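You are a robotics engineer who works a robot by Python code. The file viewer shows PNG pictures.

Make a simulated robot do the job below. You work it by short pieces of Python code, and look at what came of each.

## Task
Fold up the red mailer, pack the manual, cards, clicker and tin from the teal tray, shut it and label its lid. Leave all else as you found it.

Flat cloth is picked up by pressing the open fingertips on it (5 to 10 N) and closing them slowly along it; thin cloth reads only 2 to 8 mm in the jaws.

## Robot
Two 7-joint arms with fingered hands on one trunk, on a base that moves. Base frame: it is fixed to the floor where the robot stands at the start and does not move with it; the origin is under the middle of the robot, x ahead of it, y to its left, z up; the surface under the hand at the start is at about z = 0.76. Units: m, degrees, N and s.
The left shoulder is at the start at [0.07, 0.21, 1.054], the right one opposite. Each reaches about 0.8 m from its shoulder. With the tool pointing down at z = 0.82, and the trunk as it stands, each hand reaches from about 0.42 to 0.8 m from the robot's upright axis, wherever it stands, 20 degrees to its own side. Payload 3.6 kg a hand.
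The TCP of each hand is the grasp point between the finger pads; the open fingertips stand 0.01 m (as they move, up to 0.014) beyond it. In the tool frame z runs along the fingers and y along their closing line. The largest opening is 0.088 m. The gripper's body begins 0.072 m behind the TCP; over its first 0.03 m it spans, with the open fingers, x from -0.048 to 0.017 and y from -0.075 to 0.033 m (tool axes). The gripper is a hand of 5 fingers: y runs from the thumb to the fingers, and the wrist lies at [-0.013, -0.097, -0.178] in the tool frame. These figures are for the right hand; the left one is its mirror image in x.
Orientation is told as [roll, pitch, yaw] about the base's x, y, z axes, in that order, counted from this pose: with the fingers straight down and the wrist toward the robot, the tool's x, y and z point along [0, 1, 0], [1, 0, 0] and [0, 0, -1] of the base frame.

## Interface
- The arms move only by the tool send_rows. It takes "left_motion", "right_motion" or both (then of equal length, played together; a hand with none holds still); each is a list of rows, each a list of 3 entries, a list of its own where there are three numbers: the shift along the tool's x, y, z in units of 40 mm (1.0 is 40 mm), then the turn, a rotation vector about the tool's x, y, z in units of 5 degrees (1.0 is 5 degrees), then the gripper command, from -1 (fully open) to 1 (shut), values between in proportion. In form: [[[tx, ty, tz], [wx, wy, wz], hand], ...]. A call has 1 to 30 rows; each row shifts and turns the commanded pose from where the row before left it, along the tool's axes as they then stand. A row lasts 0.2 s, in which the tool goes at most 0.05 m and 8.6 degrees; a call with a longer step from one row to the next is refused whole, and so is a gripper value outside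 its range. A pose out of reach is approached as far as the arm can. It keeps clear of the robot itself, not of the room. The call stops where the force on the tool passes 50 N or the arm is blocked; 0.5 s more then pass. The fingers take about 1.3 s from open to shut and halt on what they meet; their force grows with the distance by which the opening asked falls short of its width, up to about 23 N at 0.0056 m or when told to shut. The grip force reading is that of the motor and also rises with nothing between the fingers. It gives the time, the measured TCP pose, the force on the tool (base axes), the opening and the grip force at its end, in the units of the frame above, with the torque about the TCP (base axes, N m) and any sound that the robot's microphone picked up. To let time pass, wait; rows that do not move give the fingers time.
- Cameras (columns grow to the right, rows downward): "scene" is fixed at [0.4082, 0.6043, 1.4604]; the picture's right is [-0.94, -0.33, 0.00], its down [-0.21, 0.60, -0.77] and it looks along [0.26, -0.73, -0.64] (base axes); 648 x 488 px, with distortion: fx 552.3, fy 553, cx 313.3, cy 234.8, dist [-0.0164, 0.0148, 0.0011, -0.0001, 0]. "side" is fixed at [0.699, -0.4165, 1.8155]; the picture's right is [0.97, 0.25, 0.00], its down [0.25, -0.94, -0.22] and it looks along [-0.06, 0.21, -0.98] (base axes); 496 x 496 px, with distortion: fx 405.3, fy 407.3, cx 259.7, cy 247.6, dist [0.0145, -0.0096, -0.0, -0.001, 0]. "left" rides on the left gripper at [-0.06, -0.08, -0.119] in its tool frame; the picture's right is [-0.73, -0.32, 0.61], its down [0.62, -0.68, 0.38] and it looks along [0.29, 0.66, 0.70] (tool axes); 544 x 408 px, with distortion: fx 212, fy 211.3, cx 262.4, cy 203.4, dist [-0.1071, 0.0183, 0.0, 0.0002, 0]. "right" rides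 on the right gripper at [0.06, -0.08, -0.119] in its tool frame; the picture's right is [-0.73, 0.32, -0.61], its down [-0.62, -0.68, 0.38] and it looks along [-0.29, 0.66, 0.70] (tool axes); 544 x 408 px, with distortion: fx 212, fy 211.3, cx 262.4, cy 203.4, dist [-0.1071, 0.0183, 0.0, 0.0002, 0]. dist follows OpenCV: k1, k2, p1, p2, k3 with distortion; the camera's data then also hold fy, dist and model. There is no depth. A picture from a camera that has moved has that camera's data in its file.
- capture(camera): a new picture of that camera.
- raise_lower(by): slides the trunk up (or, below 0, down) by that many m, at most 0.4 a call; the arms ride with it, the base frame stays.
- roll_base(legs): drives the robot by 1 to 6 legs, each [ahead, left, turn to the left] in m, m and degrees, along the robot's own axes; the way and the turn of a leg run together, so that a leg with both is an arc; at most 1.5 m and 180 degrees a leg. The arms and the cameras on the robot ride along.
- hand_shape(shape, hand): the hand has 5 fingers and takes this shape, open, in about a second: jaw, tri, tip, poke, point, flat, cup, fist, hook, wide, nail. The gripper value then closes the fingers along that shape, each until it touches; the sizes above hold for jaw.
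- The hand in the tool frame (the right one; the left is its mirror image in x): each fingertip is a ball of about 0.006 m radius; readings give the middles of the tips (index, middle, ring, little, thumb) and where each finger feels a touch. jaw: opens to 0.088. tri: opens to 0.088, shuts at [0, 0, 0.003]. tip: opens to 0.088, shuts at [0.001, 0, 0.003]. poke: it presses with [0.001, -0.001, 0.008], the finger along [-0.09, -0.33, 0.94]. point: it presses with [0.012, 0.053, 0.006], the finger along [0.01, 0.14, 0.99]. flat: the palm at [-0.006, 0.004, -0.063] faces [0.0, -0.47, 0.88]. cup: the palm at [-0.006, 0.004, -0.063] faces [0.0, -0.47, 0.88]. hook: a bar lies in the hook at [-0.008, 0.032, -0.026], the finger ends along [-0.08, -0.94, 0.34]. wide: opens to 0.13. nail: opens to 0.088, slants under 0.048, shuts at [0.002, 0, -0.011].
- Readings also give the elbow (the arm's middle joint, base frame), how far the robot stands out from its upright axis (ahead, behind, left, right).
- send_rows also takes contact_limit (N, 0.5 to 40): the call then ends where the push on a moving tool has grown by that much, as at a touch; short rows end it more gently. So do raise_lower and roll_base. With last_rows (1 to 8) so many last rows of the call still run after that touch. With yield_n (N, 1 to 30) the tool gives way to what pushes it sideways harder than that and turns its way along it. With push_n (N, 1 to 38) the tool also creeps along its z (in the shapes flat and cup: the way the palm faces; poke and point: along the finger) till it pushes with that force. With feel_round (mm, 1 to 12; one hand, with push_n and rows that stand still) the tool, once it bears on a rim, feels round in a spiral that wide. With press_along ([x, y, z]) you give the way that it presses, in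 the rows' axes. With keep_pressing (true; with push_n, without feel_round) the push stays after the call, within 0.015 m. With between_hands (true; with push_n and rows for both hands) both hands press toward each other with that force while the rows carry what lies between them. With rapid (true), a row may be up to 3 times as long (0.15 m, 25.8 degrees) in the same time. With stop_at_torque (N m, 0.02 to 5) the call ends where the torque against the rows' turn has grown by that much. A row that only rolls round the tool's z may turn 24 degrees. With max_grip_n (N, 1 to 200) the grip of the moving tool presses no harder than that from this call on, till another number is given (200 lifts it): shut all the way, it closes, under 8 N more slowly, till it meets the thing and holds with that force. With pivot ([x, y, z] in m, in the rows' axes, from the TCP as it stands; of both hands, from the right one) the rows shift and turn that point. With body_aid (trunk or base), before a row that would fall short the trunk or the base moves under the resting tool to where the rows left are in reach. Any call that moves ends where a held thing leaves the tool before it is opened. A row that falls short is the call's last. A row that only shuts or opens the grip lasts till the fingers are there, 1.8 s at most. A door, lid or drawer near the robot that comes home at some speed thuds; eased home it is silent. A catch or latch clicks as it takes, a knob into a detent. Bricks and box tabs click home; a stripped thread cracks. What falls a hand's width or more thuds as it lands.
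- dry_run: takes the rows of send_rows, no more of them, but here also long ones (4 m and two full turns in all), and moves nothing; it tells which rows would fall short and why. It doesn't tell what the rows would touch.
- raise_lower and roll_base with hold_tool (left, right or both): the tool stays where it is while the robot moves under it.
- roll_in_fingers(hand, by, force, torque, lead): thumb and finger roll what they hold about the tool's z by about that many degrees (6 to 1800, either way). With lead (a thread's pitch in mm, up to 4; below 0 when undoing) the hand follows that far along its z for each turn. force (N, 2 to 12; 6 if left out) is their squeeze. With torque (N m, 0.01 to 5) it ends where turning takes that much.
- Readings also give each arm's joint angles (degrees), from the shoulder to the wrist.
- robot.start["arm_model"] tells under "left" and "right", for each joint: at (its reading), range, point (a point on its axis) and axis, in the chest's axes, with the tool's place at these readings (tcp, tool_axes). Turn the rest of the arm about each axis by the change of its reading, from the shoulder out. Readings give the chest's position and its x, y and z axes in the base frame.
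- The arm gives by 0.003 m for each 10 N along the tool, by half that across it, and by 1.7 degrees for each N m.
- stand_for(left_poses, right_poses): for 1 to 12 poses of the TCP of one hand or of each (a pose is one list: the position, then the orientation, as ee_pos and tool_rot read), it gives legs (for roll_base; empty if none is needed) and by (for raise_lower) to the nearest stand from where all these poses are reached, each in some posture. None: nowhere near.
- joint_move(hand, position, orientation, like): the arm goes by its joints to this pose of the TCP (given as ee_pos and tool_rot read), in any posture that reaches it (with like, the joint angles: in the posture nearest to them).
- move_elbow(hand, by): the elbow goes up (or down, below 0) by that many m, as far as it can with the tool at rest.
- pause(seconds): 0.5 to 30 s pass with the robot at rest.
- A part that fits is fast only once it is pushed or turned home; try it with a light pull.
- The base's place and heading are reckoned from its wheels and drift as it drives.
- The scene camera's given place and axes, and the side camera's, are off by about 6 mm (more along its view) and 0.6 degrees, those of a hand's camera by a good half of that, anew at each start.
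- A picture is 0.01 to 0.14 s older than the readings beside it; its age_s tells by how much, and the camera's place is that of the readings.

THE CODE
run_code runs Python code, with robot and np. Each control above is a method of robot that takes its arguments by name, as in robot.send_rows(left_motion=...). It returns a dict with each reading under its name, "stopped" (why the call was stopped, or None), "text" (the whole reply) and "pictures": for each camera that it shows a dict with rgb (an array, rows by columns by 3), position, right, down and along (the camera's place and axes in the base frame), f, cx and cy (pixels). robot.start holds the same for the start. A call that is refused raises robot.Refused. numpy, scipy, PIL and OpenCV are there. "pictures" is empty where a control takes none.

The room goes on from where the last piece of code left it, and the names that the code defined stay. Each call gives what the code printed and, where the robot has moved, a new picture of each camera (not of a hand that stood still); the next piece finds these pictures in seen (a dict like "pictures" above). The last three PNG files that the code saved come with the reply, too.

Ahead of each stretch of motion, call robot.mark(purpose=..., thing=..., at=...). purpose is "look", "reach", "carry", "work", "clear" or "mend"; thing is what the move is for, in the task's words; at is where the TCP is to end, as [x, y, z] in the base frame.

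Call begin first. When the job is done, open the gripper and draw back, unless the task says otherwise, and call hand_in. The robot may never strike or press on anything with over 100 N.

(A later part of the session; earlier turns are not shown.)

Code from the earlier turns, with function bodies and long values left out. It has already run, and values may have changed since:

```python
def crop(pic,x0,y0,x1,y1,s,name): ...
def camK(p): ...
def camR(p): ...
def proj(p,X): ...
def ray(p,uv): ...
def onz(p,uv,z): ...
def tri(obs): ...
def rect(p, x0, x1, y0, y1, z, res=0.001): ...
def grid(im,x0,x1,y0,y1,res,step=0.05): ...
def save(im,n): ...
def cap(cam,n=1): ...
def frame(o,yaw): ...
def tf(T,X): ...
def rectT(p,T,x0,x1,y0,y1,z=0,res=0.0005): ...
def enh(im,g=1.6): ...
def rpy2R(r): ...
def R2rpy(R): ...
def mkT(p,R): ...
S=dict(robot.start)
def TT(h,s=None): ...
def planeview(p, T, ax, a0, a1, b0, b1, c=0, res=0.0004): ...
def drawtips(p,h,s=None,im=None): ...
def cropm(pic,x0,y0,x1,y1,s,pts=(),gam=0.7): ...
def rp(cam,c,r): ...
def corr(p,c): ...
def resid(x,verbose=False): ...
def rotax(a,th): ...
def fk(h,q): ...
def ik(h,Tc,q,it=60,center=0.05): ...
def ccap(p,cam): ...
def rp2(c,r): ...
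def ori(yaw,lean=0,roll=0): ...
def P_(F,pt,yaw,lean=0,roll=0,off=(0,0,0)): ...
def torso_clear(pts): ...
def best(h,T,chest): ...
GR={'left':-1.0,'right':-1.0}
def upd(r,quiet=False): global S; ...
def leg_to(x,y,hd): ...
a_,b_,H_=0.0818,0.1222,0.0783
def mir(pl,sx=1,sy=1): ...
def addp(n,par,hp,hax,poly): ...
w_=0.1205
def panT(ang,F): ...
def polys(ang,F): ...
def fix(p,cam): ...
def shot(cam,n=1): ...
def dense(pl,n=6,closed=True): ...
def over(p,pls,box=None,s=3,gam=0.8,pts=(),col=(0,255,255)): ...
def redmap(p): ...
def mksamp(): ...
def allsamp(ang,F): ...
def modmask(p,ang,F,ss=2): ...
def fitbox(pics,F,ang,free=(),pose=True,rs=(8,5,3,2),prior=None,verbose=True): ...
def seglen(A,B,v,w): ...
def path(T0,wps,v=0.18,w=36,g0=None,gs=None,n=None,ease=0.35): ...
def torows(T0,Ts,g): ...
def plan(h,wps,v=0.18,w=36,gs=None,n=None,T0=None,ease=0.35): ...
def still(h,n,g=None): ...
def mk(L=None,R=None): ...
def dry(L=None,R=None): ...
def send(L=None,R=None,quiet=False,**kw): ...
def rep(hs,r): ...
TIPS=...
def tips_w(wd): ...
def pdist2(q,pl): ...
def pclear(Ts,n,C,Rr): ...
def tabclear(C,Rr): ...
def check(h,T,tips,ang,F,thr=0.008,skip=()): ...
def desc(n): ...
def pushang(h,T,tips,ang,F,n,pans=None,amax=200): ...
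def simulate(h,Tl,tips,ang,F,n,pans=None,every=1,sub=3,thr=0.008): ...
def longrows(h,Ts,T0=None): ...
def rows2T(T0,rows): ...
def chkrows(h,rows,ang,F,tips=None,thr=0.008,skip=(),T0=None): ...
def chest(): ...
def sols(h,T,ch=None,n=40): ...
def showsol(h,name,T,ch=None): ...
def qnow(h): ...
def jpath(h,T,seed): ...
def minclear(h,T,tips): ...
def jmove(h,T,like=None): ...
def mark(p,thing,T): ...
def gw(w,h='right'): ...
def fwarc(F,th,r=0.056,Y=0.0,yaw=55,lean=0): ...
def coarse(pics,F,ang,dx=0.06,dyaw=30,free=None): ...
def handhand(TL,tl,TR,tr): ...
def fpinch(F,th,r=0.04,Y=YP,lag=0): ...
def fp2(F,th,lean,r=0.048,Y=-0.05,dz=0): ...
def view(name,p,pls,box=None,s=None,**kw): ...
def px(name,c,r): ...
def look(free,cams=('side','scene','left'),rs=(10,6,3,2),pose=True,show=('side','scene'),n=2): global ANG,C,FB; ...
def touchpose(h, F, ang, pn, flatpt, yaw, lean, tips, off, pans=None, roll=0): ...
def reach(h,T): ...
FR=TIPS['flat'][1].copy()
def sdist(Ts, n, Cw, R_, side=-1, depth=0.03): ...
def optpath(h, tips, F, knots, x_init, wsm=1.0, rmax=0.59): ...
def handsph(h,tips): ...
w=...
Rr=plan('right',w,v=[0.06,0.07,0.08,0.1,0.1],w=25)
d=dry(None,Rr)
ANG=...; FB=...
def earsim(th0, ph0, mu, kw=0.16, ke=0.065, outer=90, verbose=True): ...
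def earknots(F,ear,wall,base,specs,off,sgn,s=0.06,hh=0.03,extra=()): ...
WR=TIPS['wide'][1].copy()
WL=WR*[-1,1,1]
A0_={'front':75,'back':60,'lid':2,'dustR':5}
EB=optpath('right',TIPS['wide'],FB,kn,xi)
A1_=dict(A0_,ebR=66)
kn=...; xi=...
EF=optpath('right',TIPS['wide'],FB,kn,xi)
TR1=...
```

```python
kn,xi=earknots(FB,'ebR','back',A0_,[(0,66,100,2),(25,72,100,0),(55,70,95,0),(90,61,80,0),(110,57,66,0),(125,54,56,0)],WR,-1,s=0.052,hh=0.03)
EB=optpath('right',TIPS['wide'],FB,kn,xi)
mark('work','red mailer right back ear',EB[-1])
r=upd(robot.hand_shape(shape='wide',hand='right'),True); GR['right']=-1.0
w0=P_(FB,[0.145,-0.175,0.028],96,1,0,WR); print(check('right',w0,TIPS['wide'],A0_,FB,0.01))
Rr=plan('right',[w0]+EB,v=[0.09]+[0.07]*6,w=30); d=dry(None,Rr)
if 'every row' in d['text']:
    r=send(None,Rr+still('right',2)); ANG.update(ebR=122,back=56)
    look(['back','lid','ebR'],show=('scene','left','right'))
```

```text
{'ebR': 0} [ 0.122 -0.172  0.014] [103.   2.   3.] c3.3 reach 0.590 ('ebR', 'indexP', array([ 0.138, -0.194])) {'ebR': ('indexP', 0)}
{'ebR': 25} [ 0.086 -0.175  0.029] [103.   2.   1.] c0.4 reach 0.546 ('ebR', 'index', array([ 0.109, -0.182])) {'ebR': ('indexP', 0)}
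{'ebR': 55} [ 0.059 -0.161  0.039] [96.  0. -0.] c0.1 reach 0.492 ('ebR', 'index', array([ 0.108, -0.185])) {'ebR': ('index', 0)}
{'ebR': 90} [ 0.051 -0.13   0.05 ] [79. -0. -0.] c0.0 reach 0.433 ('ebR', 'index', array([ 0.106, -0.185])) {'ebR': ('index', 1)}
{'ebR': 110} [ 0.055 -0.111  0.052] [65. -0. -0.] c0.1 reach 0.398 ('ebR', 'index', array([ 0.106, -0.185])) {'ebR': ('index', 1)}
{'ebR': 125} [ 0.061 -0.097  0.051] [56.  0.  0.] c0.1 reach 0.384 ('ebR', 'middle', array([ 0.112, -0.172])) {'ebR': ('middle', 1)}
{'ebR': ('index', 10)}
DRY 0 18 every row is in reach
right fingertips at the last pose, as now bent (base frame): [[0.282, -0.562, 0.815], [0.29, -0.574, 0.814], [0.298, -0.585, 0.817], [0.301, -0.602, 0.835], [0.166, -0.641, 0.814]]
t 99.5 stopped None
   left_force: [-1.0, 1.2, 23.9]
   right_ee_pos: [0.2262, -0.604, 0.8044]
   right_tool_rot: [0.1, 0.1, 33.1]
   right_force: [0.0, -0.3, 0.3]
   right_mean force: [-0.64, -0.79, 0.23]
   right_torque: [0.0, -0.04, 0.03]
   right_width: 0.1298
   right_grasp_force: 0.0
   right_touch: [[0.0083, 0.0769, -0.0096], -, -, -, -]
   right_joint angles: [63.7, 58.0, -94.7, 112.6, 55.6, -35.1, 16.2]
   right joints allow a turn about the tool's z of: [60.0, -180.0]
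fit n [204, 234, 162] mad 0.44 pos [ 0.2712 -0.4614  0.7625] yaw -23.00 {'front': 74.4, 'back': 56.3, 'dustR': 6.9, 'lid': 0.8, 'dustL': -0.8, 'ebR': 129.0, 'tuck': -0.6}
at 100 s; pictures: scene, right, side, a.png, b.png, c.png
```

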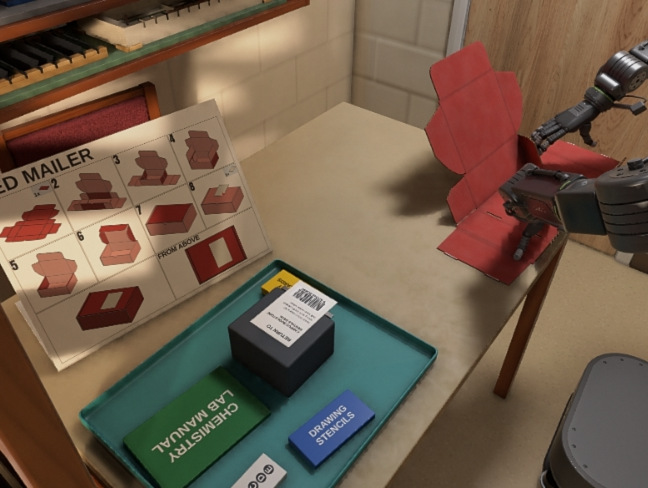

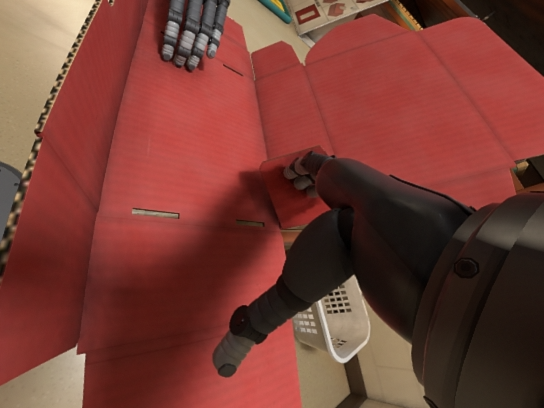

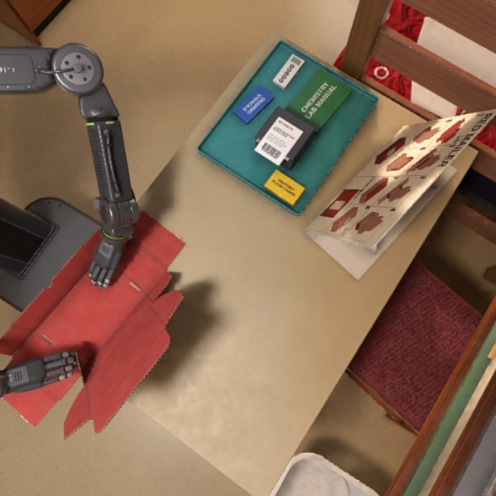

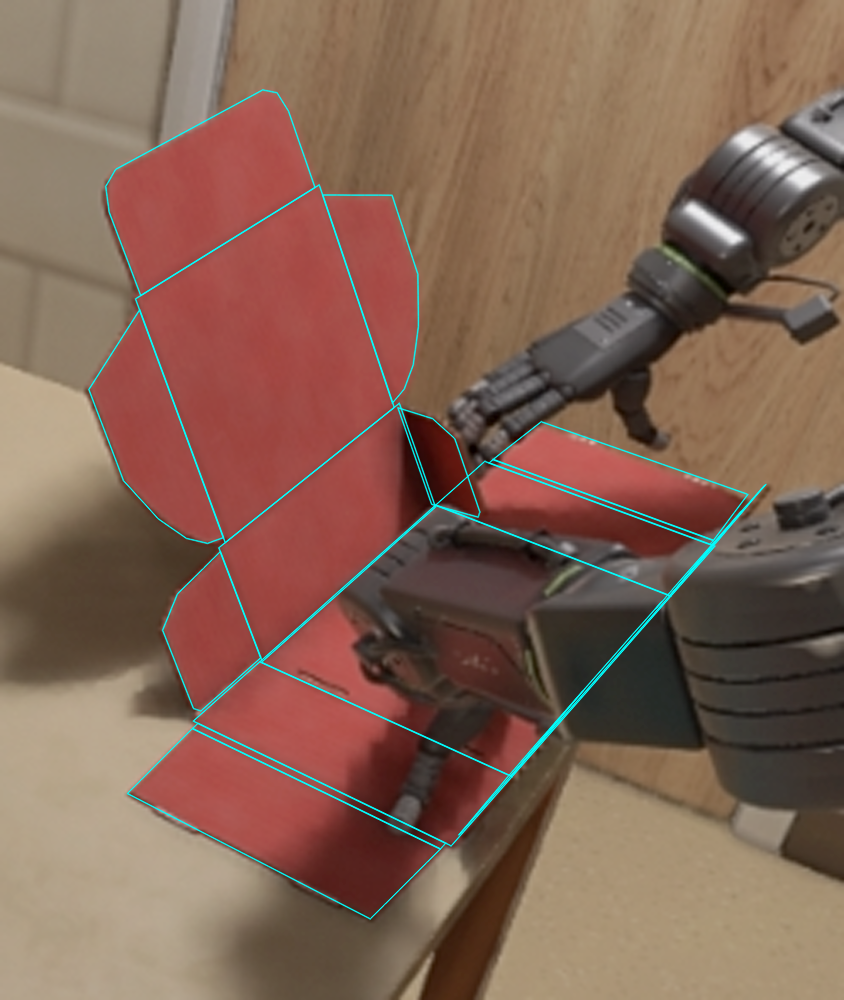

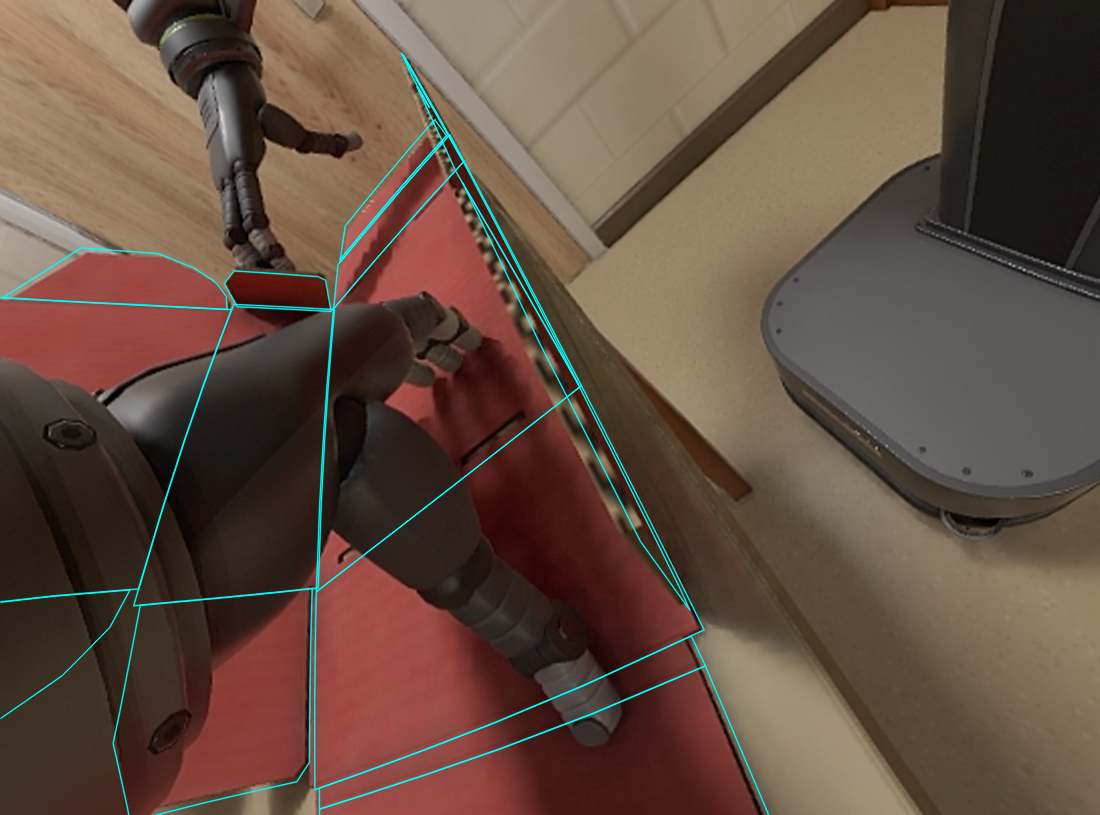

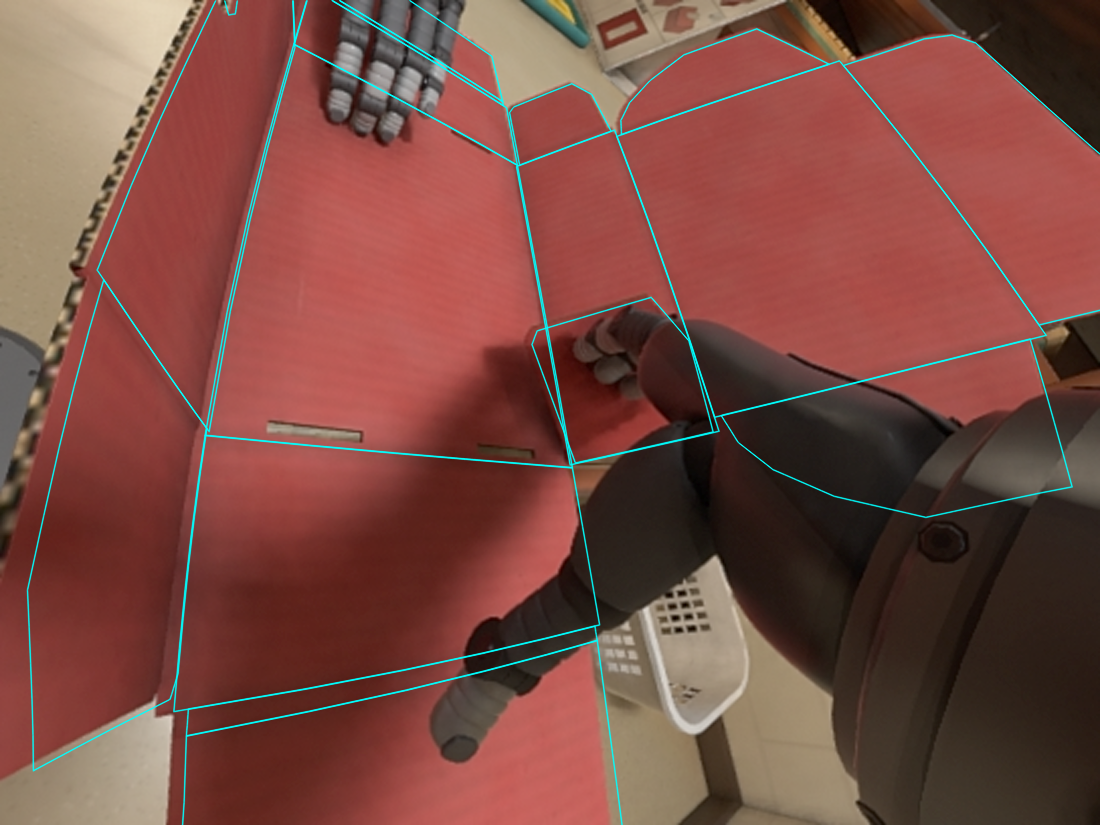

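```python
FRb=FB@frame([-0.002,0,0],0)
A1_=dict(A0_,ebR=70)
kn,xi=earknots(FRb,'efR','front',A1_,[(0,75,58,0),(25,81,62,0),(55,81,72,0),(90,75,88,0),(110,72,100,0),(125,70,108,0)],WR,-1,s=0.05)
EF=optpath('right',TIPS['wide'],FRb,kn,xi)
TR1=[P_(FRb,[0.03,-0.145,0.055],62,0,0,WR),P_(FRb,[-0.025,-0.21,0.05],64,0,0,WR),P_(FRb,[-0.095,-0.232,0.04],64,0,0,WR),P_(FRb,[-0.135,-0.205,0.03],61,0,0,WR)]
Rr=plan('right',TR1,v=0.14); chkrows('right',Rr,A1_,FRb,tips=TIPS['wide'],thr=0.006)
Rr=plan('right',TR1+EF,v=[0.1,0.14,0.14,0.12,0.09]+[0.07]*5,w=32); d=dry(None,Rr)
if 'every row' in d['text'] and len(Rr)<=30:
    mark('work','red mailer right front ear',EF[-1])
    r=send(None,Rr); ANG.update(ebR=70,back=60,efR=125,front=71)
    look(['back','lid','ebR','efR','front'],show=('scene','left','right'))
```

```text
{'efR': 0} [-0.116 -0.171  0.021] [47.  4. -2.] c3.0 reach 0.267 ('efR', 'little', array([-0.127, -0.196])) {'efR': ('little', 0)}
{'efR': 25} [-0.077 -0.176  0.03 ] [60.  1.  1.] c0.3 reach 0.306 ('efR', 'ring', array([-0.111, -0.188])) {'efR': ('little', 0)}
{'efR': 55} [-0.052 -0.158  0.034] [72. -0. -0.] c0.0 reach 0.339 ('efR', 'ring', array([-0.111, -0.185])) {'efR': ('ring', 1)}
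{'efR': 90} [-0.041 -0.128  0.041] [88.  0.  0.] c0.1 reach 0.377 ('efR', 'middle', array([-0.112, -0.171])) {'efR': ('middle', 1)}
{'efR': 110} [-0.043 -0.112  0.043] [99. -0. -0.] c0.0 reach 0.400 ('efR', 'index', array([-0.117, -0.158])) {'efR': ('index', 1)}
{'efR': 125} [-0.048 -0.1    0.043] [108.  -0.  -0.] c0.0 reach 0.416 ('efR', 'index', array([-0.117, -0.158])) {'efR': ('index', 1)}
  chk right 0 {'ebR': ('little', -6)}
  chk right 1 {'ebR': ('ringP', -5)}
  chk right 2 {'ebR': ('middle', -3)}
DRY 0 29 every row is in reach
right fingertips at the last pose, as now bent (base frame): [[0.172, -0.533, 0.807], [0.185, -0.534, 0.806], [0.199, -0.536, 0.808], [0.215, -0.542, 0.826], [0.164, -0.675, 0.807]]
t 105.9 stopped None
   left_force: [-0.6, 1.3, 25.5]
   right_ee_pos: [0.1691, -0.6043, 0.7935]
   right_tool_rot: [0.0, 0.0, 85.0]
   right_force: [0.5, -1.8, 0.1]
   right_torque: [0.0, -0.02, 0.02]
   right_width: 0.1294
   right_grasp_force: 0.1
   right_touch: [[0.0088, 0.0758, -0.0078], -, -, -, -]
   right_joint angles: [78.5, 55.2, -113.3, 103.9, 115.9, -41.3, -74.6]
   right joints allow a turn about the tool's z of: [20.0, -150.0]
fit n [187, 169, 192] mad 0.73 pos [ 0.2735 -0.4623  0.7625] yaw -22.74 {'front': 72.2, 'back': 58.4, 'dustR': 6.9, 'lid': -1.8, 'dustL': -0.8, 'ebR': 62.3, 'tuck': -0.6, 'efR': 130.3}
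at 106 s; pictures: scene, right, side, a.png, b.png, c.png
```

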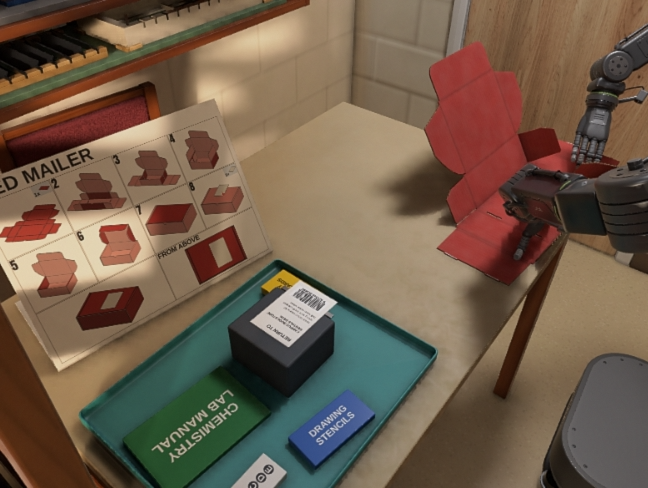

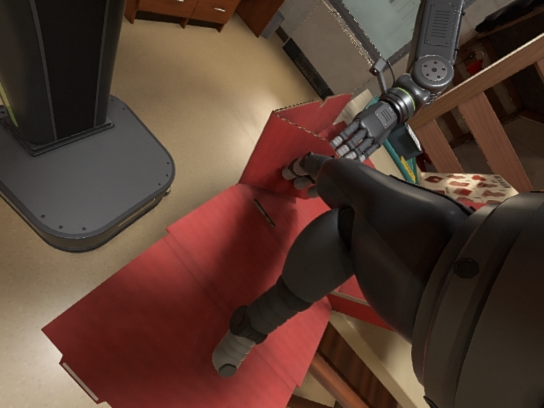

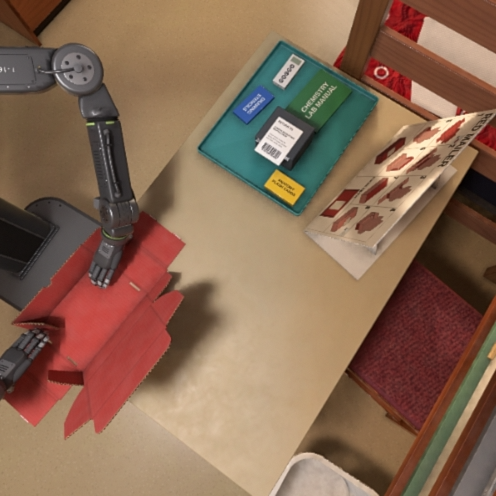

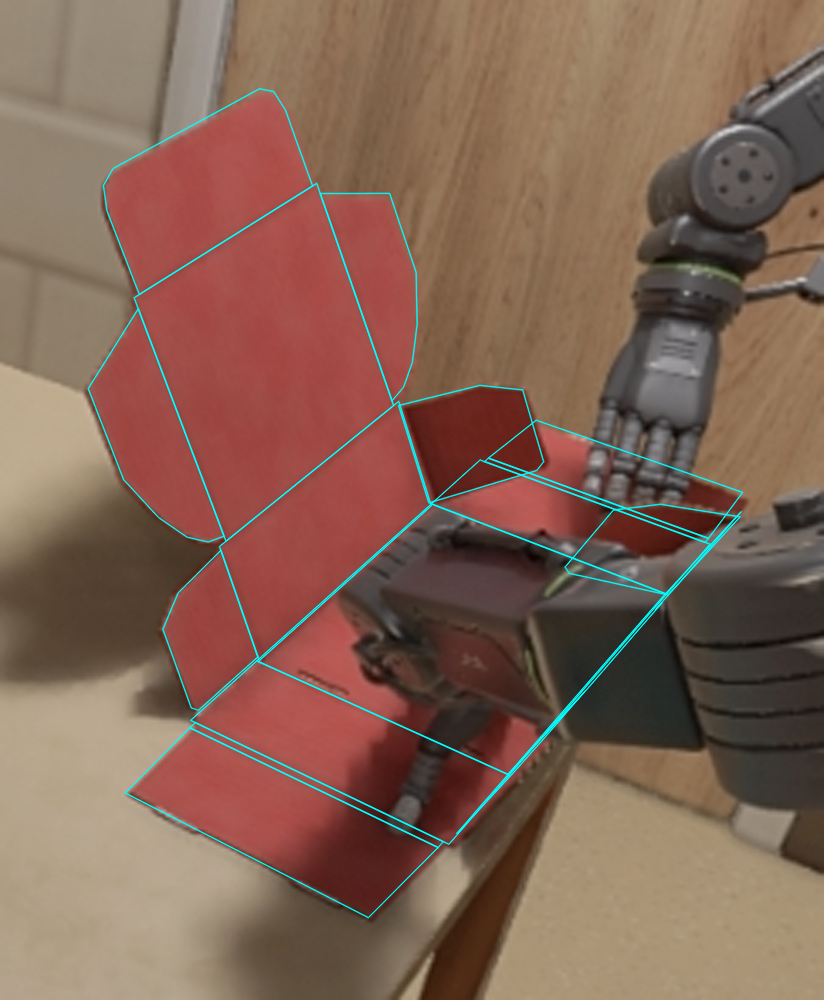

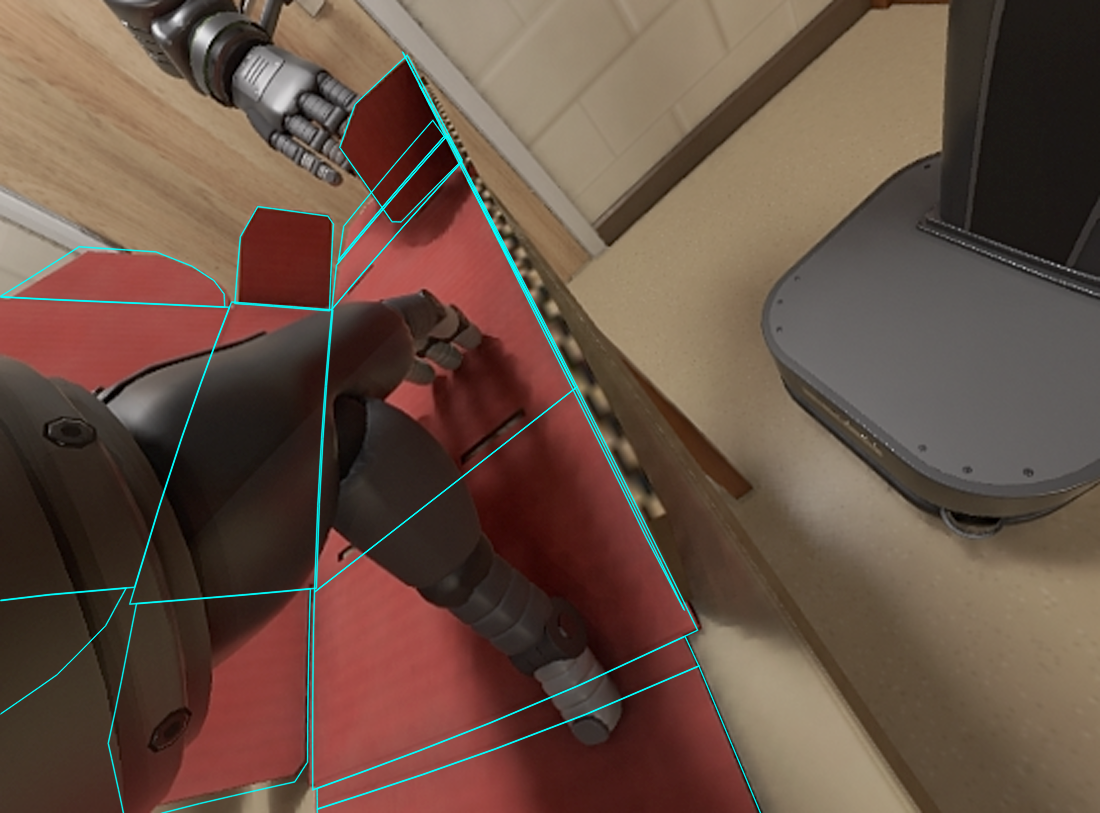

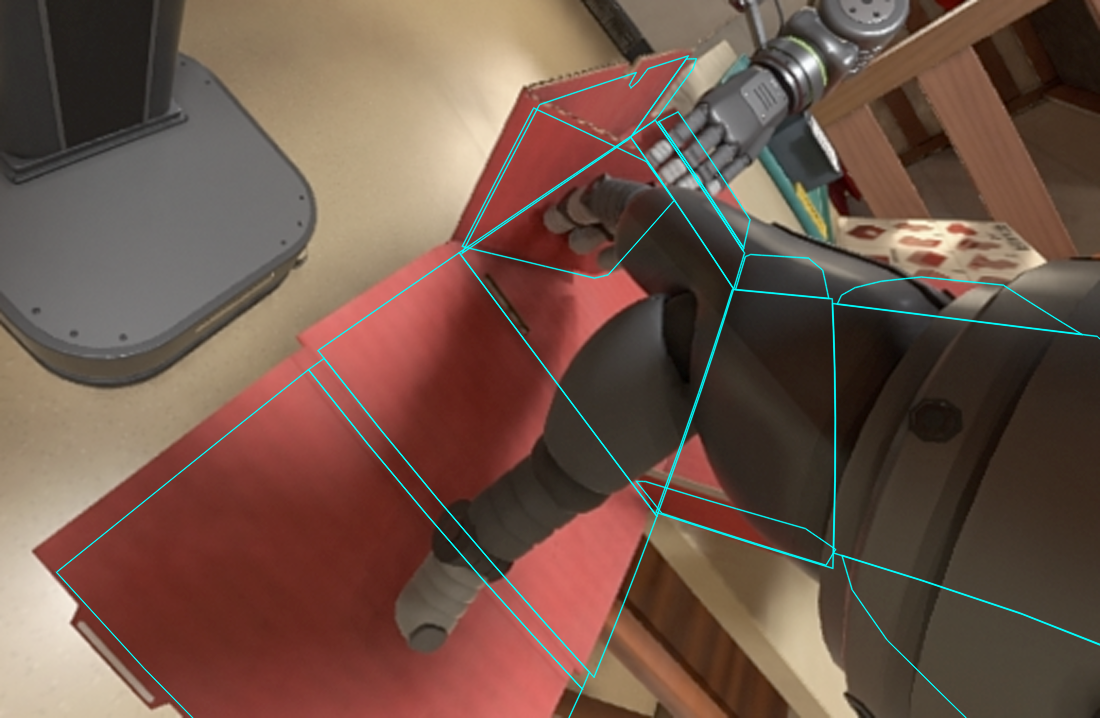

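```python
FB=frame([0.2711,-0.4615,0.7625],-23.1); FRb=FB@frame([-0.002,0,0],0)
ANG={'front':74.5,'back':57,'lid':1,'dustR':6,'ebR':62,'efR':62}
TRh=P_(FRb,[-0.015,-0.045,0.009],88)
w=[P_(FRb,[-0.04,-0.135,0.048],98,0,0,WR),P_(FRb,[-0.038,-0.165,0.075],92,0,0,WR),P_(FRb,[-0.02,-0.19,0.10],90),P_(FRb,[-0.015,-0.06,0.10],88),mkT(TRh[:3,3]+[0,0,0.004],TRh[:3,:3])]
Rr=plan('right',w,v=[0.08,0.1,0.12,0.16,0.12],gs=[-1,-0.9,gw(0.09),gw(0.06),gw(0.06)]); d=dry(None,Rr); chkrows('right',Rr,ANG,FRb,thr=0.005,skip=('base',))
print(handhand(TT('left'),TIPS['wide'],TRh,tips_w(0.06)))
kn,xi=earknots(FB,'efL','front',ANG,[(0,75,-55,0),(25,81,-60,0),(55,81,-72,0),(90,75,-88,0),(110,72,-99,0),(125,70,-108,0)],WL,1,s=0.052)
EFL=optpath('left',TIPS['wide'],FB,kn,xi)
kn,xi=earknots(FB,'ebL','back',dict(ANG,efL=62),[(0,60,-80,0),(12,66,-85,0),(30,70,-92,0),(55,69,-92,0),(90,59,-80,0),(110,55,-66,0),(125,53,-56,0)],WL,1,s=0.055)
EBL=optpath('left',TIPS['wide'],FB,kn,xi)
```

```text
DRY 0 17 every row is in reach
right fingertips at the last pose, as now bent (base frame): [[0.264, -0.431, 0.787], [0.278, -0.435, 0.786], [0.291, -0.443, 0.789], [0.302, -0.454, 0.807], [0.209, -0.561, 0.789]]
  chk right 0 {'efR': ('indexP', -4)}
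  chk right 1 {'efR': ('indexP', -7)}
  chk right 2 {'efR': ('index', -7)}
  chk right 3 {'efR': ('middle', -7)}
  chk right 4 {'efR': ('ring', 4)}
(58, 'little', 'middleP')
{'efL': 0} [-0.106  0.179  0.024] [-45.   4.   1.] c1.2 reach 0.326 ('efL', 'ring', array([-0.111,  0.19 ])) {'efL': ('ring', 0)}
{'efL': 25} [-0.076  0.176  0.03 ] [-59.   1.  -1.] c0.2 reach 0.366 ('efL', 'ring', array([-0.111,  0.188])) {'efL': ('little', 0)}
{'efL': 55} [-0.05   0.159  0.034] [-72.  -0.   0.] c0.0 reach 0.406 ('efL', 'ring', array([-0.111,  0.187])) {'efL': ('ring', 1)}
{'efL': 90} [-0.039  0.128  0.041] [-88.  -0.  -0.] c0.1 reach 0.440 ('efL', 'middle', array([-0.112,  0.173])) {'efL': ('middle', 1)}
{'efL': 110} [-0.042  0.111  0.044] [-98.  -0.   0.] c0.0 reach 0.457 ('efL', 'index', array([-0.117,  0.16 ])) {'efL': ('index', 1)}
{'efL': 125} [-0.046  0.099  0.044] [-108.   -0.    0.] c0.0 reach 0.472 ('efL', 'index', array([-0.117,  0.16 ])) {'efL': ('index', 1)}
{'ebL': 0} [0.119 0.198 0.013] [-83.   1.   3.] c5.6 reach 0.590 ('ebL', 'index', array([0.114, 0.202])) {'ebL': ('index', 0)}
{'ebL': 12} [0.105 0.191 0.022] [-87.   2.   1.] c2.9 reach 0.590 ('ebL', 'index', array([0.125, 0.203])) {'ebL': ('index', 0)}
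{'ebL': 30} [0.081 0.178 0.031] [-96.   2.  -1.] c0.6 reach 0.590 ('ebL', 'index', array([0.128, 0.199])) {'ebL': ('index', 0)}
{'ebL': 55} [0.058 0.164 0.04 ] [-93.   0.   0.] c0.1 reach 0.547 ('ebL', 'index', array([0.108, 0.187])) {'ebL': ('index', 0)}
{'ebL': 90} [0.05  0.13  0.053] [-79.  -0.   0.] c0.0 reach 0.490 ('ebL', 'index', array([0.106, 0.188])) {'ebL': ('index', 1)}
{'ebL': 110} [0.054 0.11  0.055] [-65.  -0.   0.] c0.0 reach 0.450 ('ebL', 'index', array([0.105, 0.188])) {'ebL': ('index', 1)}
{'ebL': 125} [0.06  0.095 0.053] [-56.   0.  -0.] c0.1 reach 0.430 ('ebL', 'middle', array([0.112, 0.175])) {'ebL': ('middle', 1)}
at 106 s; pictures: scene, side
```

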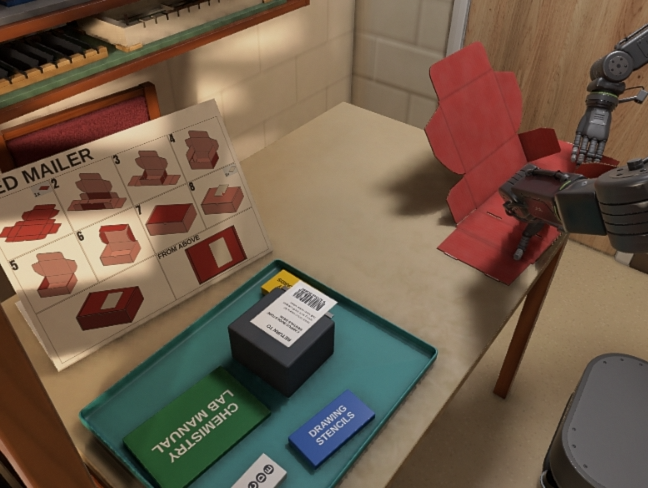

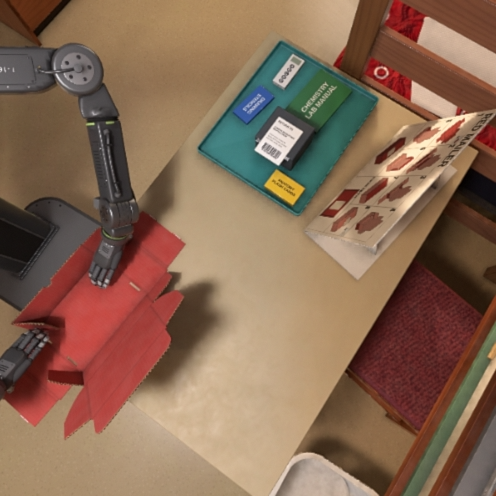

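```python
import inspect
C={k:shot(k,2) for k in('side','scene','left','right')}
a=dict(ANG); a['efR']=128
view('a',C['side'],polys(a,FB)); view('b',C['scene'],polys(a,FB)); view('c',C['left'],polys(a,FB),box=(0,0,544,408))
print(TIPS, WR, WL, GR)
print(len(Rr)); 
for T in EFL+EBL:
    Tb=np.linalg.inv(FB)@T
    print(tf(Tb,WL).round(3), np.round(R2rpy(Tb[:3,:3])), round(reach('left',T),3))
print({k:v for k,v in S.items() if k not in('text','pictures')})
```

```text
{'wide': array([[ 0.005 ,  0.0697, -0.012 ],
       [-0.0088,  0.0705, -0.0107],
       [-0.023 ,  0.069 , -0.012 ],
       [-0.0385,  0.064 , -0.03  ],
       [-0.001 , -0.07  , -0.0123]]), 'jaw': array([[ 0.005,  0.049,  0.002],
       [-0.009,  0.05 ,  0.003],
       [-0.023,  0.05 ,  0.   ],
       [-0.036,  0.048, -0.016],
       [ 0.   , -0.05 ,  0.001]]), 'shut': array([[ 0.005,  0.006,  0.003],
       [-0.009,  0.006,  0.003],
       [-0.023,  0.006,  0.   ],
       [-0.036,  0.008, -0.01 ],
       [ 0.   , -0.007,  0.003]]), 'flat': array([[ 0.0104,  0.081 , -0.0203],
       [-0.009 ,  0.089 , -0.014 ],
       [-0.026 ,  0.082 , -0.0195],
       [-0.046 ,  0.065 , -0.0305],
       [ 0.046 ,  0.042 , -0.0385]])} [-0.0088  0.0705 -0.0107] [ 0.0088  0.0705 -0.0107] {'left': -1.0, 'right': -1.0}
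17
[-0.106  0.179  0.024] [  1.  -4. -45.] 0.326
[-0.076  0.176  0.03 ] [ -1.  -1. -59.] 0.366
[-0.05   0.159  0.034] [  0.   0. -72.] 0.406
[-0.039  0.128  0.041] [ -0.   0. -88.] 0.44
[-0.042  0.111  0.044] [  0.   0. -98.] 0.457
[-0.046  0.099  0.044] [   0.    0. -108.] 0.472
[0.119 0.198 0.013] [  3.  -1. -83.] 0.59
[0.105 0.191 0.022] [  1.  -2. -87.] 0.59
[0.081 0.178 0.031] [ -1.  -2. -96.] 0.59
[0.058 0.164 0.04 ] [  0.  -0. -93.] 0.547
[0.05  0.13  0.053] [  0.   0. -79.] 0.49
[0.054 0.11  0.055] [  0.   0. -65.] 0.45
[0.06  0.095 0.053] [ -0.  -0. -56.] 0.43
{'stopped': None, 't': 105.9, 'left_ee_pos': [0.2767, -0.3164, 0.7552], 'left_tool_rot': [0.6, -1.6, -110.2], 'left_force': [-0.6, 1.3, 25.5], 'left_torque': [-0.81, 0.16, -0.05], 'left_width': 0.1304, 'left_grasp_force': 0.0, 'left_shape': 'wide', 'left_fingertips': [[-0.0059, 0.0696, -0.0123], [0.0083, 0.0708, -0.0106], [0.023, 0.0706, -0.0144], [0.039, 0.0659, -0.0333], [-0.0002, -0.071, -0.0131]], 'left_joint angles': [68.1, 49.4, -106.0, 96.6, 111.4, -35.6, -68.7], 'left_elbow': [0.2121, 0.0018, 1.084], 'right_ee_pos': [0.1691, -0.6043, 0.7935], 'right_tool_rot': [0.0, 0.0, 85.0], 'right_force': [0.5, -1.8, 0.1], 'right_torque': [0.0, -0.02, 0.02], 'right_width': 0.1294, 'right_grasp_force': 0.1, 'right_shape': 'wide', 'right_fingertips': [[0.0056, 0.0706, -0.0113], [-0.0095, 0.0723, -0.0108], [-0.0246, 0.0707, -0.014], [-0.0386, 0.065, -0.032], [-0.0007, -0.0709, -0.0136]], 'right_joint angles': [78.5, 55.2, -113.3, 103.9, 115.9, -41.3, -74.6], 'right_elbow': [-0.04, -0.8355, 1.122], 'trunk travel left (down, up)': [-0.71, 0.23], 'robot x, y, heading': [-0.1637, -0.3308, -16.3], 'stands out': [0.492, 0.267, 0.497, 0.522], 'chest position': [-0.1649, -0.3325, 1.1727], 'chest axes': [[0.9597, -0.2812,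 -0.0002], [0.2812, 0.9597, 0.0008], [-0.0001, -0.0008, 1.0]], 'arm_model': {'left': {'at': [120.81, 1.71, -97.39, 71.66, 86.4, -80.85, 70.67], 'range': [[-66.0, 170.0], [-23.0, 147.0], [-147.0, 147.0], [2.0, 144.0], [-164.0, 164.0], [-81.0, 81.0], [-172.0, 172.0]], 'point': [[0.0676, 0.144, 0.0001], [0.0676, 0.212, 0.0], [0.1465, 0.2148, 0.0473], [0.3333, 0.1925, 0.1549], [0.3894, 0.1156, 0.1767], [0.46, -0.0688, 0.1911], [0.4933, -0.0689, 0.1473]], 'axis': [[0.0, -1.0, 0.0016], [-0.5141, 0.0014, 0.8577], [-0.8573, -0.0306, -0.5138], [0.5065, 0.1273, -0.8528], [-0.3567, 0.9314, -0.0728], [-0.7516, -0.3324, -0.5698], [-0.6045, 0.0015, 0.7966]], 'slides': [False, False, False, False, False, False, False], 'tcp': [0.5575, -0.0818, 0.0137], 'tool_axes': [[-0.0003, 1.0, -0.0022], [1.0, 0.0003, 0.0034], [0.0034, -0.0022, -1.0]]}, 'right': {'at': [2.68, 146.16, -43.11, 129.44, 36.44, 4.84, 91.03], 'range': [[-66.0, 170.0], [-23.0, 147.0], [-147.0, 147.0], [2.0, 144.0], [-164.0, 164.0], [-81.0, 81.0], [-172.0, 172.0]], 'point': [[0.0676, -0.1407, 0.0005], [0.0676, -0.2086, 0.0006], [0.0639, -0.2597, 0.0771], [0.0769, -0.3956, 0.2454], [0.1461, -0.4266, 0.1838], [0.2656, -0.4436, 0.0269], [0.2988, -0.4437, -0.017]], 'axis': [[0.0, -1.0, 0.0016], [-0.9988, -0.0001, -0.049], [-0.0407, -0.5556, 0.8305], [0.6626, 0.6071, 0.4386], [0.6034, -0.0859, -0.7928], [0.7966, 0.0193, 0.6042], [0.6044, -0.0015, -0.7967]], 'slides': [False, False, False, False, False, False, False], 'tcp': [0.363, -0.4313, -0.1507], 'tool_axes': [[0.0, 1.0, -0.0019], [1.0, 0.0001, 0.0032], [0.0032, -0.0019, -1.0]]}}, "left joints allow a turn about the tool's z of": [150.0, -10.0], "right joints allow a turn about the tool's z of": [20.0, -150.0], 'left_touch': [None, [0.0072, 0.075, -0.0067], None, None, [0.0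, -0.0722, -0.0103]], 'stopped in row 5 (left hand)': "the force on the tool changed by as much as was asked; the commanded pose now lies on the row's line, as far along as the tool got", 'left_mean force': [-0.22, 1.23, 25.23], 'left_still pressing with': 26, 'right_mean force': [-0.64, -0.79, 0.23], 'right_touch': [[0.0088, 0.0758, -0.0078], None, None, None, None], 'stopped in row 6 (right hand)': "the force on the tool changed by as much as was asked; the commanded pose now lies on the row's line, as far along as the tool got"}
at 106 s; pictures: a.png, b.png, c.png
```

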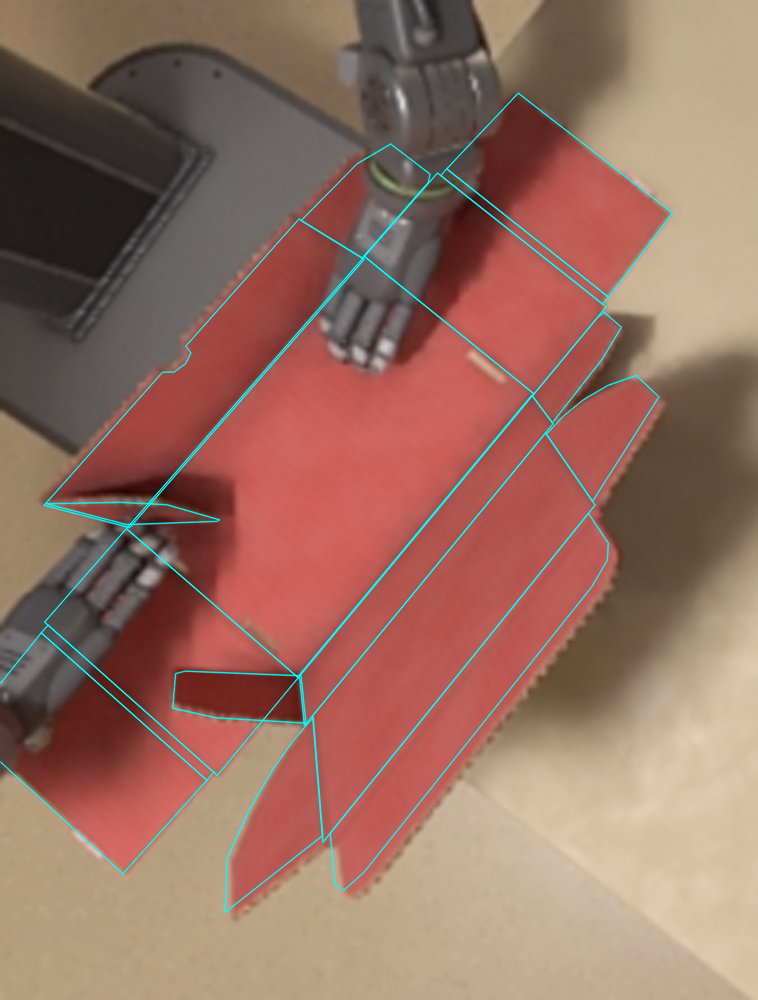

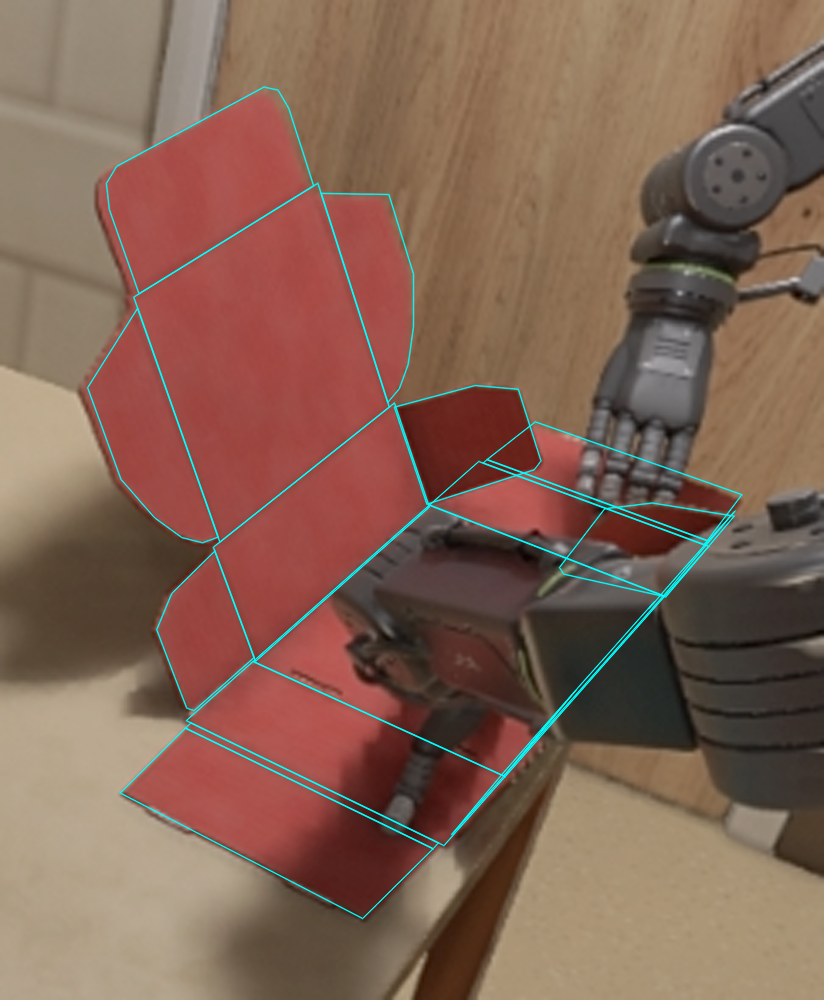

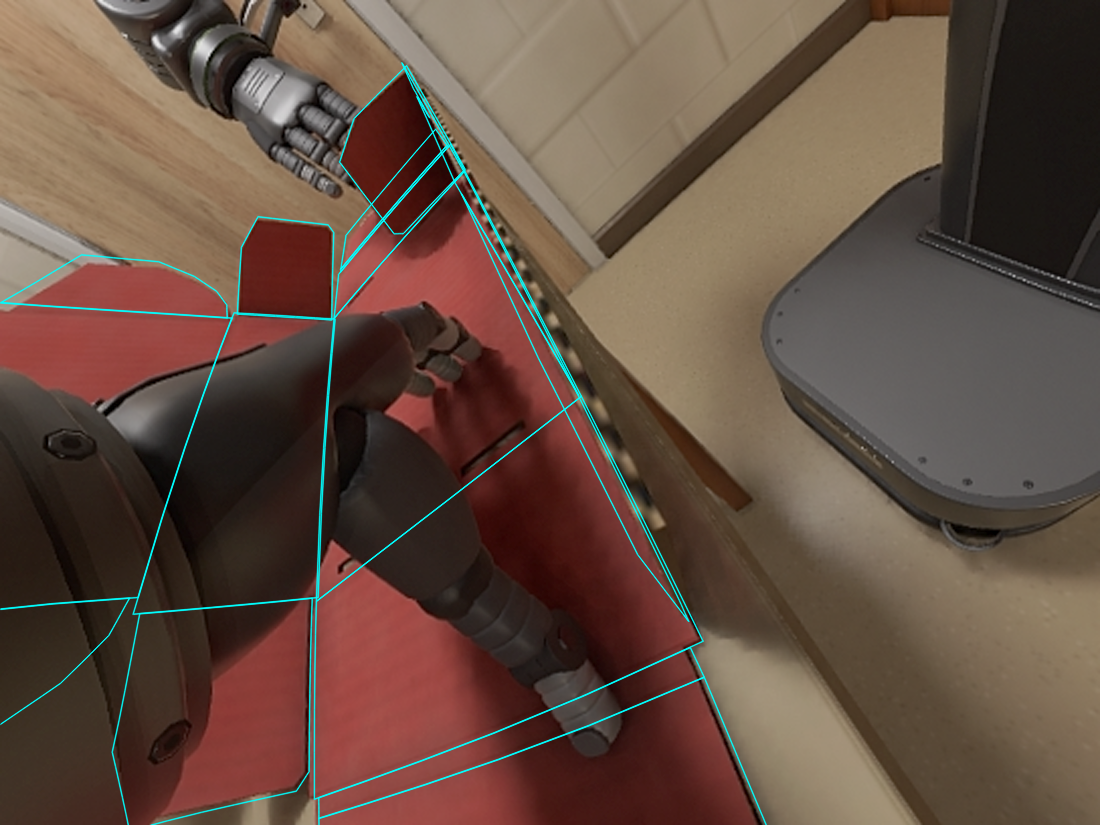

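```python
iF=np.linalg.inv(FRb)
for T,r in zip(rows2T(TT('right'),Rr),Rr):
    Tb=iF@T; wd=(1-r[2])/2*0.13
    print(Tb[:3,3].round(3), tf(Tb,tips_w(wd)[1]).round(3), tf(Tb,tips_w(wd)[4]).round(3), np.round(R2rpy(Tb[:3,:3])), round(wd,3), handhand(TT('left'),TIPS['wide'],T,tips_w(wd)))
chkrows('right',Rr,ANG,FRb)
```

```text
[-0.036 -0.176  0.031] [-0.048 -0.106  0.042] [-0.015 -0.242  0.043] [  0.   0. 107.] 0.13 (161, 'middle', 'ring')
[-0.037 -0.188  0.033] [-0.045 -0.117  0.043] [-0.02  -0.256  0.045] [  0.   0. 103.] 0.13 (174, 'middle', 'ring')
[-0.039 -0.203  0.036] [-0.041 -0.132  0.047] [-0.027 -0.272  0.049] [ 0.  0. 99.] 0.13 (190, 'middle', 'ring')
[-0.041 -0.22   0.045] [-0.04  -0.149  0.055] [-0.033 -0.289  0.057] [ 0.  0. 96.] 0.128 (209, 'middle', 'middle')
[-0.044 -0.235  0.06 ] [-0.039 -0.166  0.069] [-0.04  -0.303  0.071] [ 0.  0. 93.] 0.124 (228, 'middle', 'middle')
[-0.041 -0.231  0.075] [-0.034 -0.167  0.081] [-0.039 -0.295  0.083] [ 0.  0. 91.] 0.115 (232, 'middle', 'middle')
[-0.031 -0.213  0.092] [-0.022 -0.155  0.094] [-0.029 -0.27   0.095] [ 0.  0. 91.] 0.103 (224, 'middleP', 'middle')
[-0.02  -0.191  0.1  ] [-0.011 -0.14   0.098] [-0.02  -0.242  0.1  ] [ 0.  0. 90.] 0.09 (210, 'middleP', 'index')
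[-0.016 -0.162  0.1  ] [-0.006 -0.115  0.097] [-0.016 -0.21   0.099] [ 0.  0. 90.] 0.083 (187, 'middleP', 'index')
[-0.014 -0.124  0.1  ] [-0.004 -0.08   0.097] [-0.015 -0.168  0.099] [ 0.  0. 89.] 0.076 (154, 'middleP', 'index')
[-0.014 -0.087  0.1  ] [-0.004 -0.047  0.097] [-0.015 -0.128  0.099] [ 0.  0. 89.] 0.069 (123, 'middleP', 'index')
[-0.015 -0.063  0.1  ] [-0.005 -0.026  0.097] [-0.016 -0.1    0.098] [ 0.  0. 88.] 0.062 (104, 'middleP', 'index')
[-0.015 -0.055  0.095] [-0.005 -0.02   0.092] [-0.016 -0.092  0.094] [ 0.  0. 88.] 0.06 (96, 'middleP', 'index')
[-0.015 -0.05   0.077] [-0.005 -0.014  0.074] [-0.016 -0.086  0.075] [ 0.  0. 88.] 0.06 (84, 'middleP', 'index')
[-0.015 -0.046  0.049] [-0.005 -0.011  0.046] [-0.016 -0.083  0.047] [ 0.  0. 88.] 0.06 (73, 'middleP', 'middleP')
[-0.015 -0.045  0.022] [-0.005 -0.009  0.019] [-0.016 -0.081  0.021] [ 0.  0. 88.] 0.06 (62, 'little', 'middleP')
[-0.015 -0.045  0.013] [-0.005 -0.009  0.01 ] [-0.016 -0.081  0.011] [ 0.  0. 88.] 0.06 (59, 'little', 'middleP')
  chk right 0 {'efR': ('indexP', -4)}
  chk right 1 {'efR': ('indexP', -7)}
  chk right 2 {'efR': ('index', -7)}
  chk right 3 {'efR': ('middle', -7)}
  chk right 4 {'efR': ('ring', 4)}
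  chk right 5 {'efR': ('middle', 5)}
  chk right 16 {'base': ('middle', 4), 'table': ('middle', 6)}
at 106 s; pictures: none, as the robot has not moved
```

```python
mark('reach','red mailer floor',TRh)
r=send(None,Rr)
mark('work','red mailer floor',TRh)
r=send(None,still('right',6),push_n=24,keep_pressing=True)
look(['front','back','efR','ebR'],pose=False)
print(ANG)
```

```text
t 110.1 stopped None
   left_force: [-0.6, 0.2, 24.8]
   right_ee_pos: [0.2383, -0.4974, 0.7748]
   right_tool_rot: [-0.2, 0.0, 64.8]
   right_force: [0.2, -0.2, -0.1]
   right_torque: [0.04, -0.02, 0.03]
   right_width: 0.0604
   right_grasp_force: 0.1
   right_joint angles: [80.2, 34.6, -119.5, 99.8, 88.3, -21.6, -20.8]
   right joints allow a turn about the tool's z of: [0.0, 0.0]
t 111.9 stopped None
   left_force: [0.2, -0.9, 24.6]
   right_ee_pos: [0.2394, -0.497, 0.7725]
   right_tool_rot: [-0.3, -0.4, 64.7]
   right_force: [-1.7, -3.1, 24.7]
   right_mean force: [-0.64, -1.92, 18.54]
   right_still pressing with: 24
   right_torque: [0.04, 0.03, 0.05]
   right_width: 0.0599
   right_grasp_force: 0.1
   right_touch: [[0.0084, 0.0372, 0.0088], [-0.0071, 0.0348, 0.0102], -, -, [0.0031, -0.0418, 0.0091]]
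   right_joint angles: [79.2, 34.4, -119.0, 98.8, 88.7, -21.1, -22.0]
   right joints allow a turn about the tool's z of: [0.0, 0.0]
fit n [191, 183, 163] mad 0.62 pos [ 0.2711 -0.4615  0.7625] yaw -23.10 {'front': 71.5, 'back': 55.7, 'lid': 1.0, 'dustR': 6.0, 'ebR': 66.7, 'efR': 64.6}
{'front': np.float64(71.45872440449331), 'back': np.float64(55.70107651779975), 'lid': 1, 'dustR': 6, 'ebR': np.float64(66.69879261624664), 'efR': np.float64(64.6302095869489)}
at 112 s; pictures: scene, right, side, a.png, b.png
```

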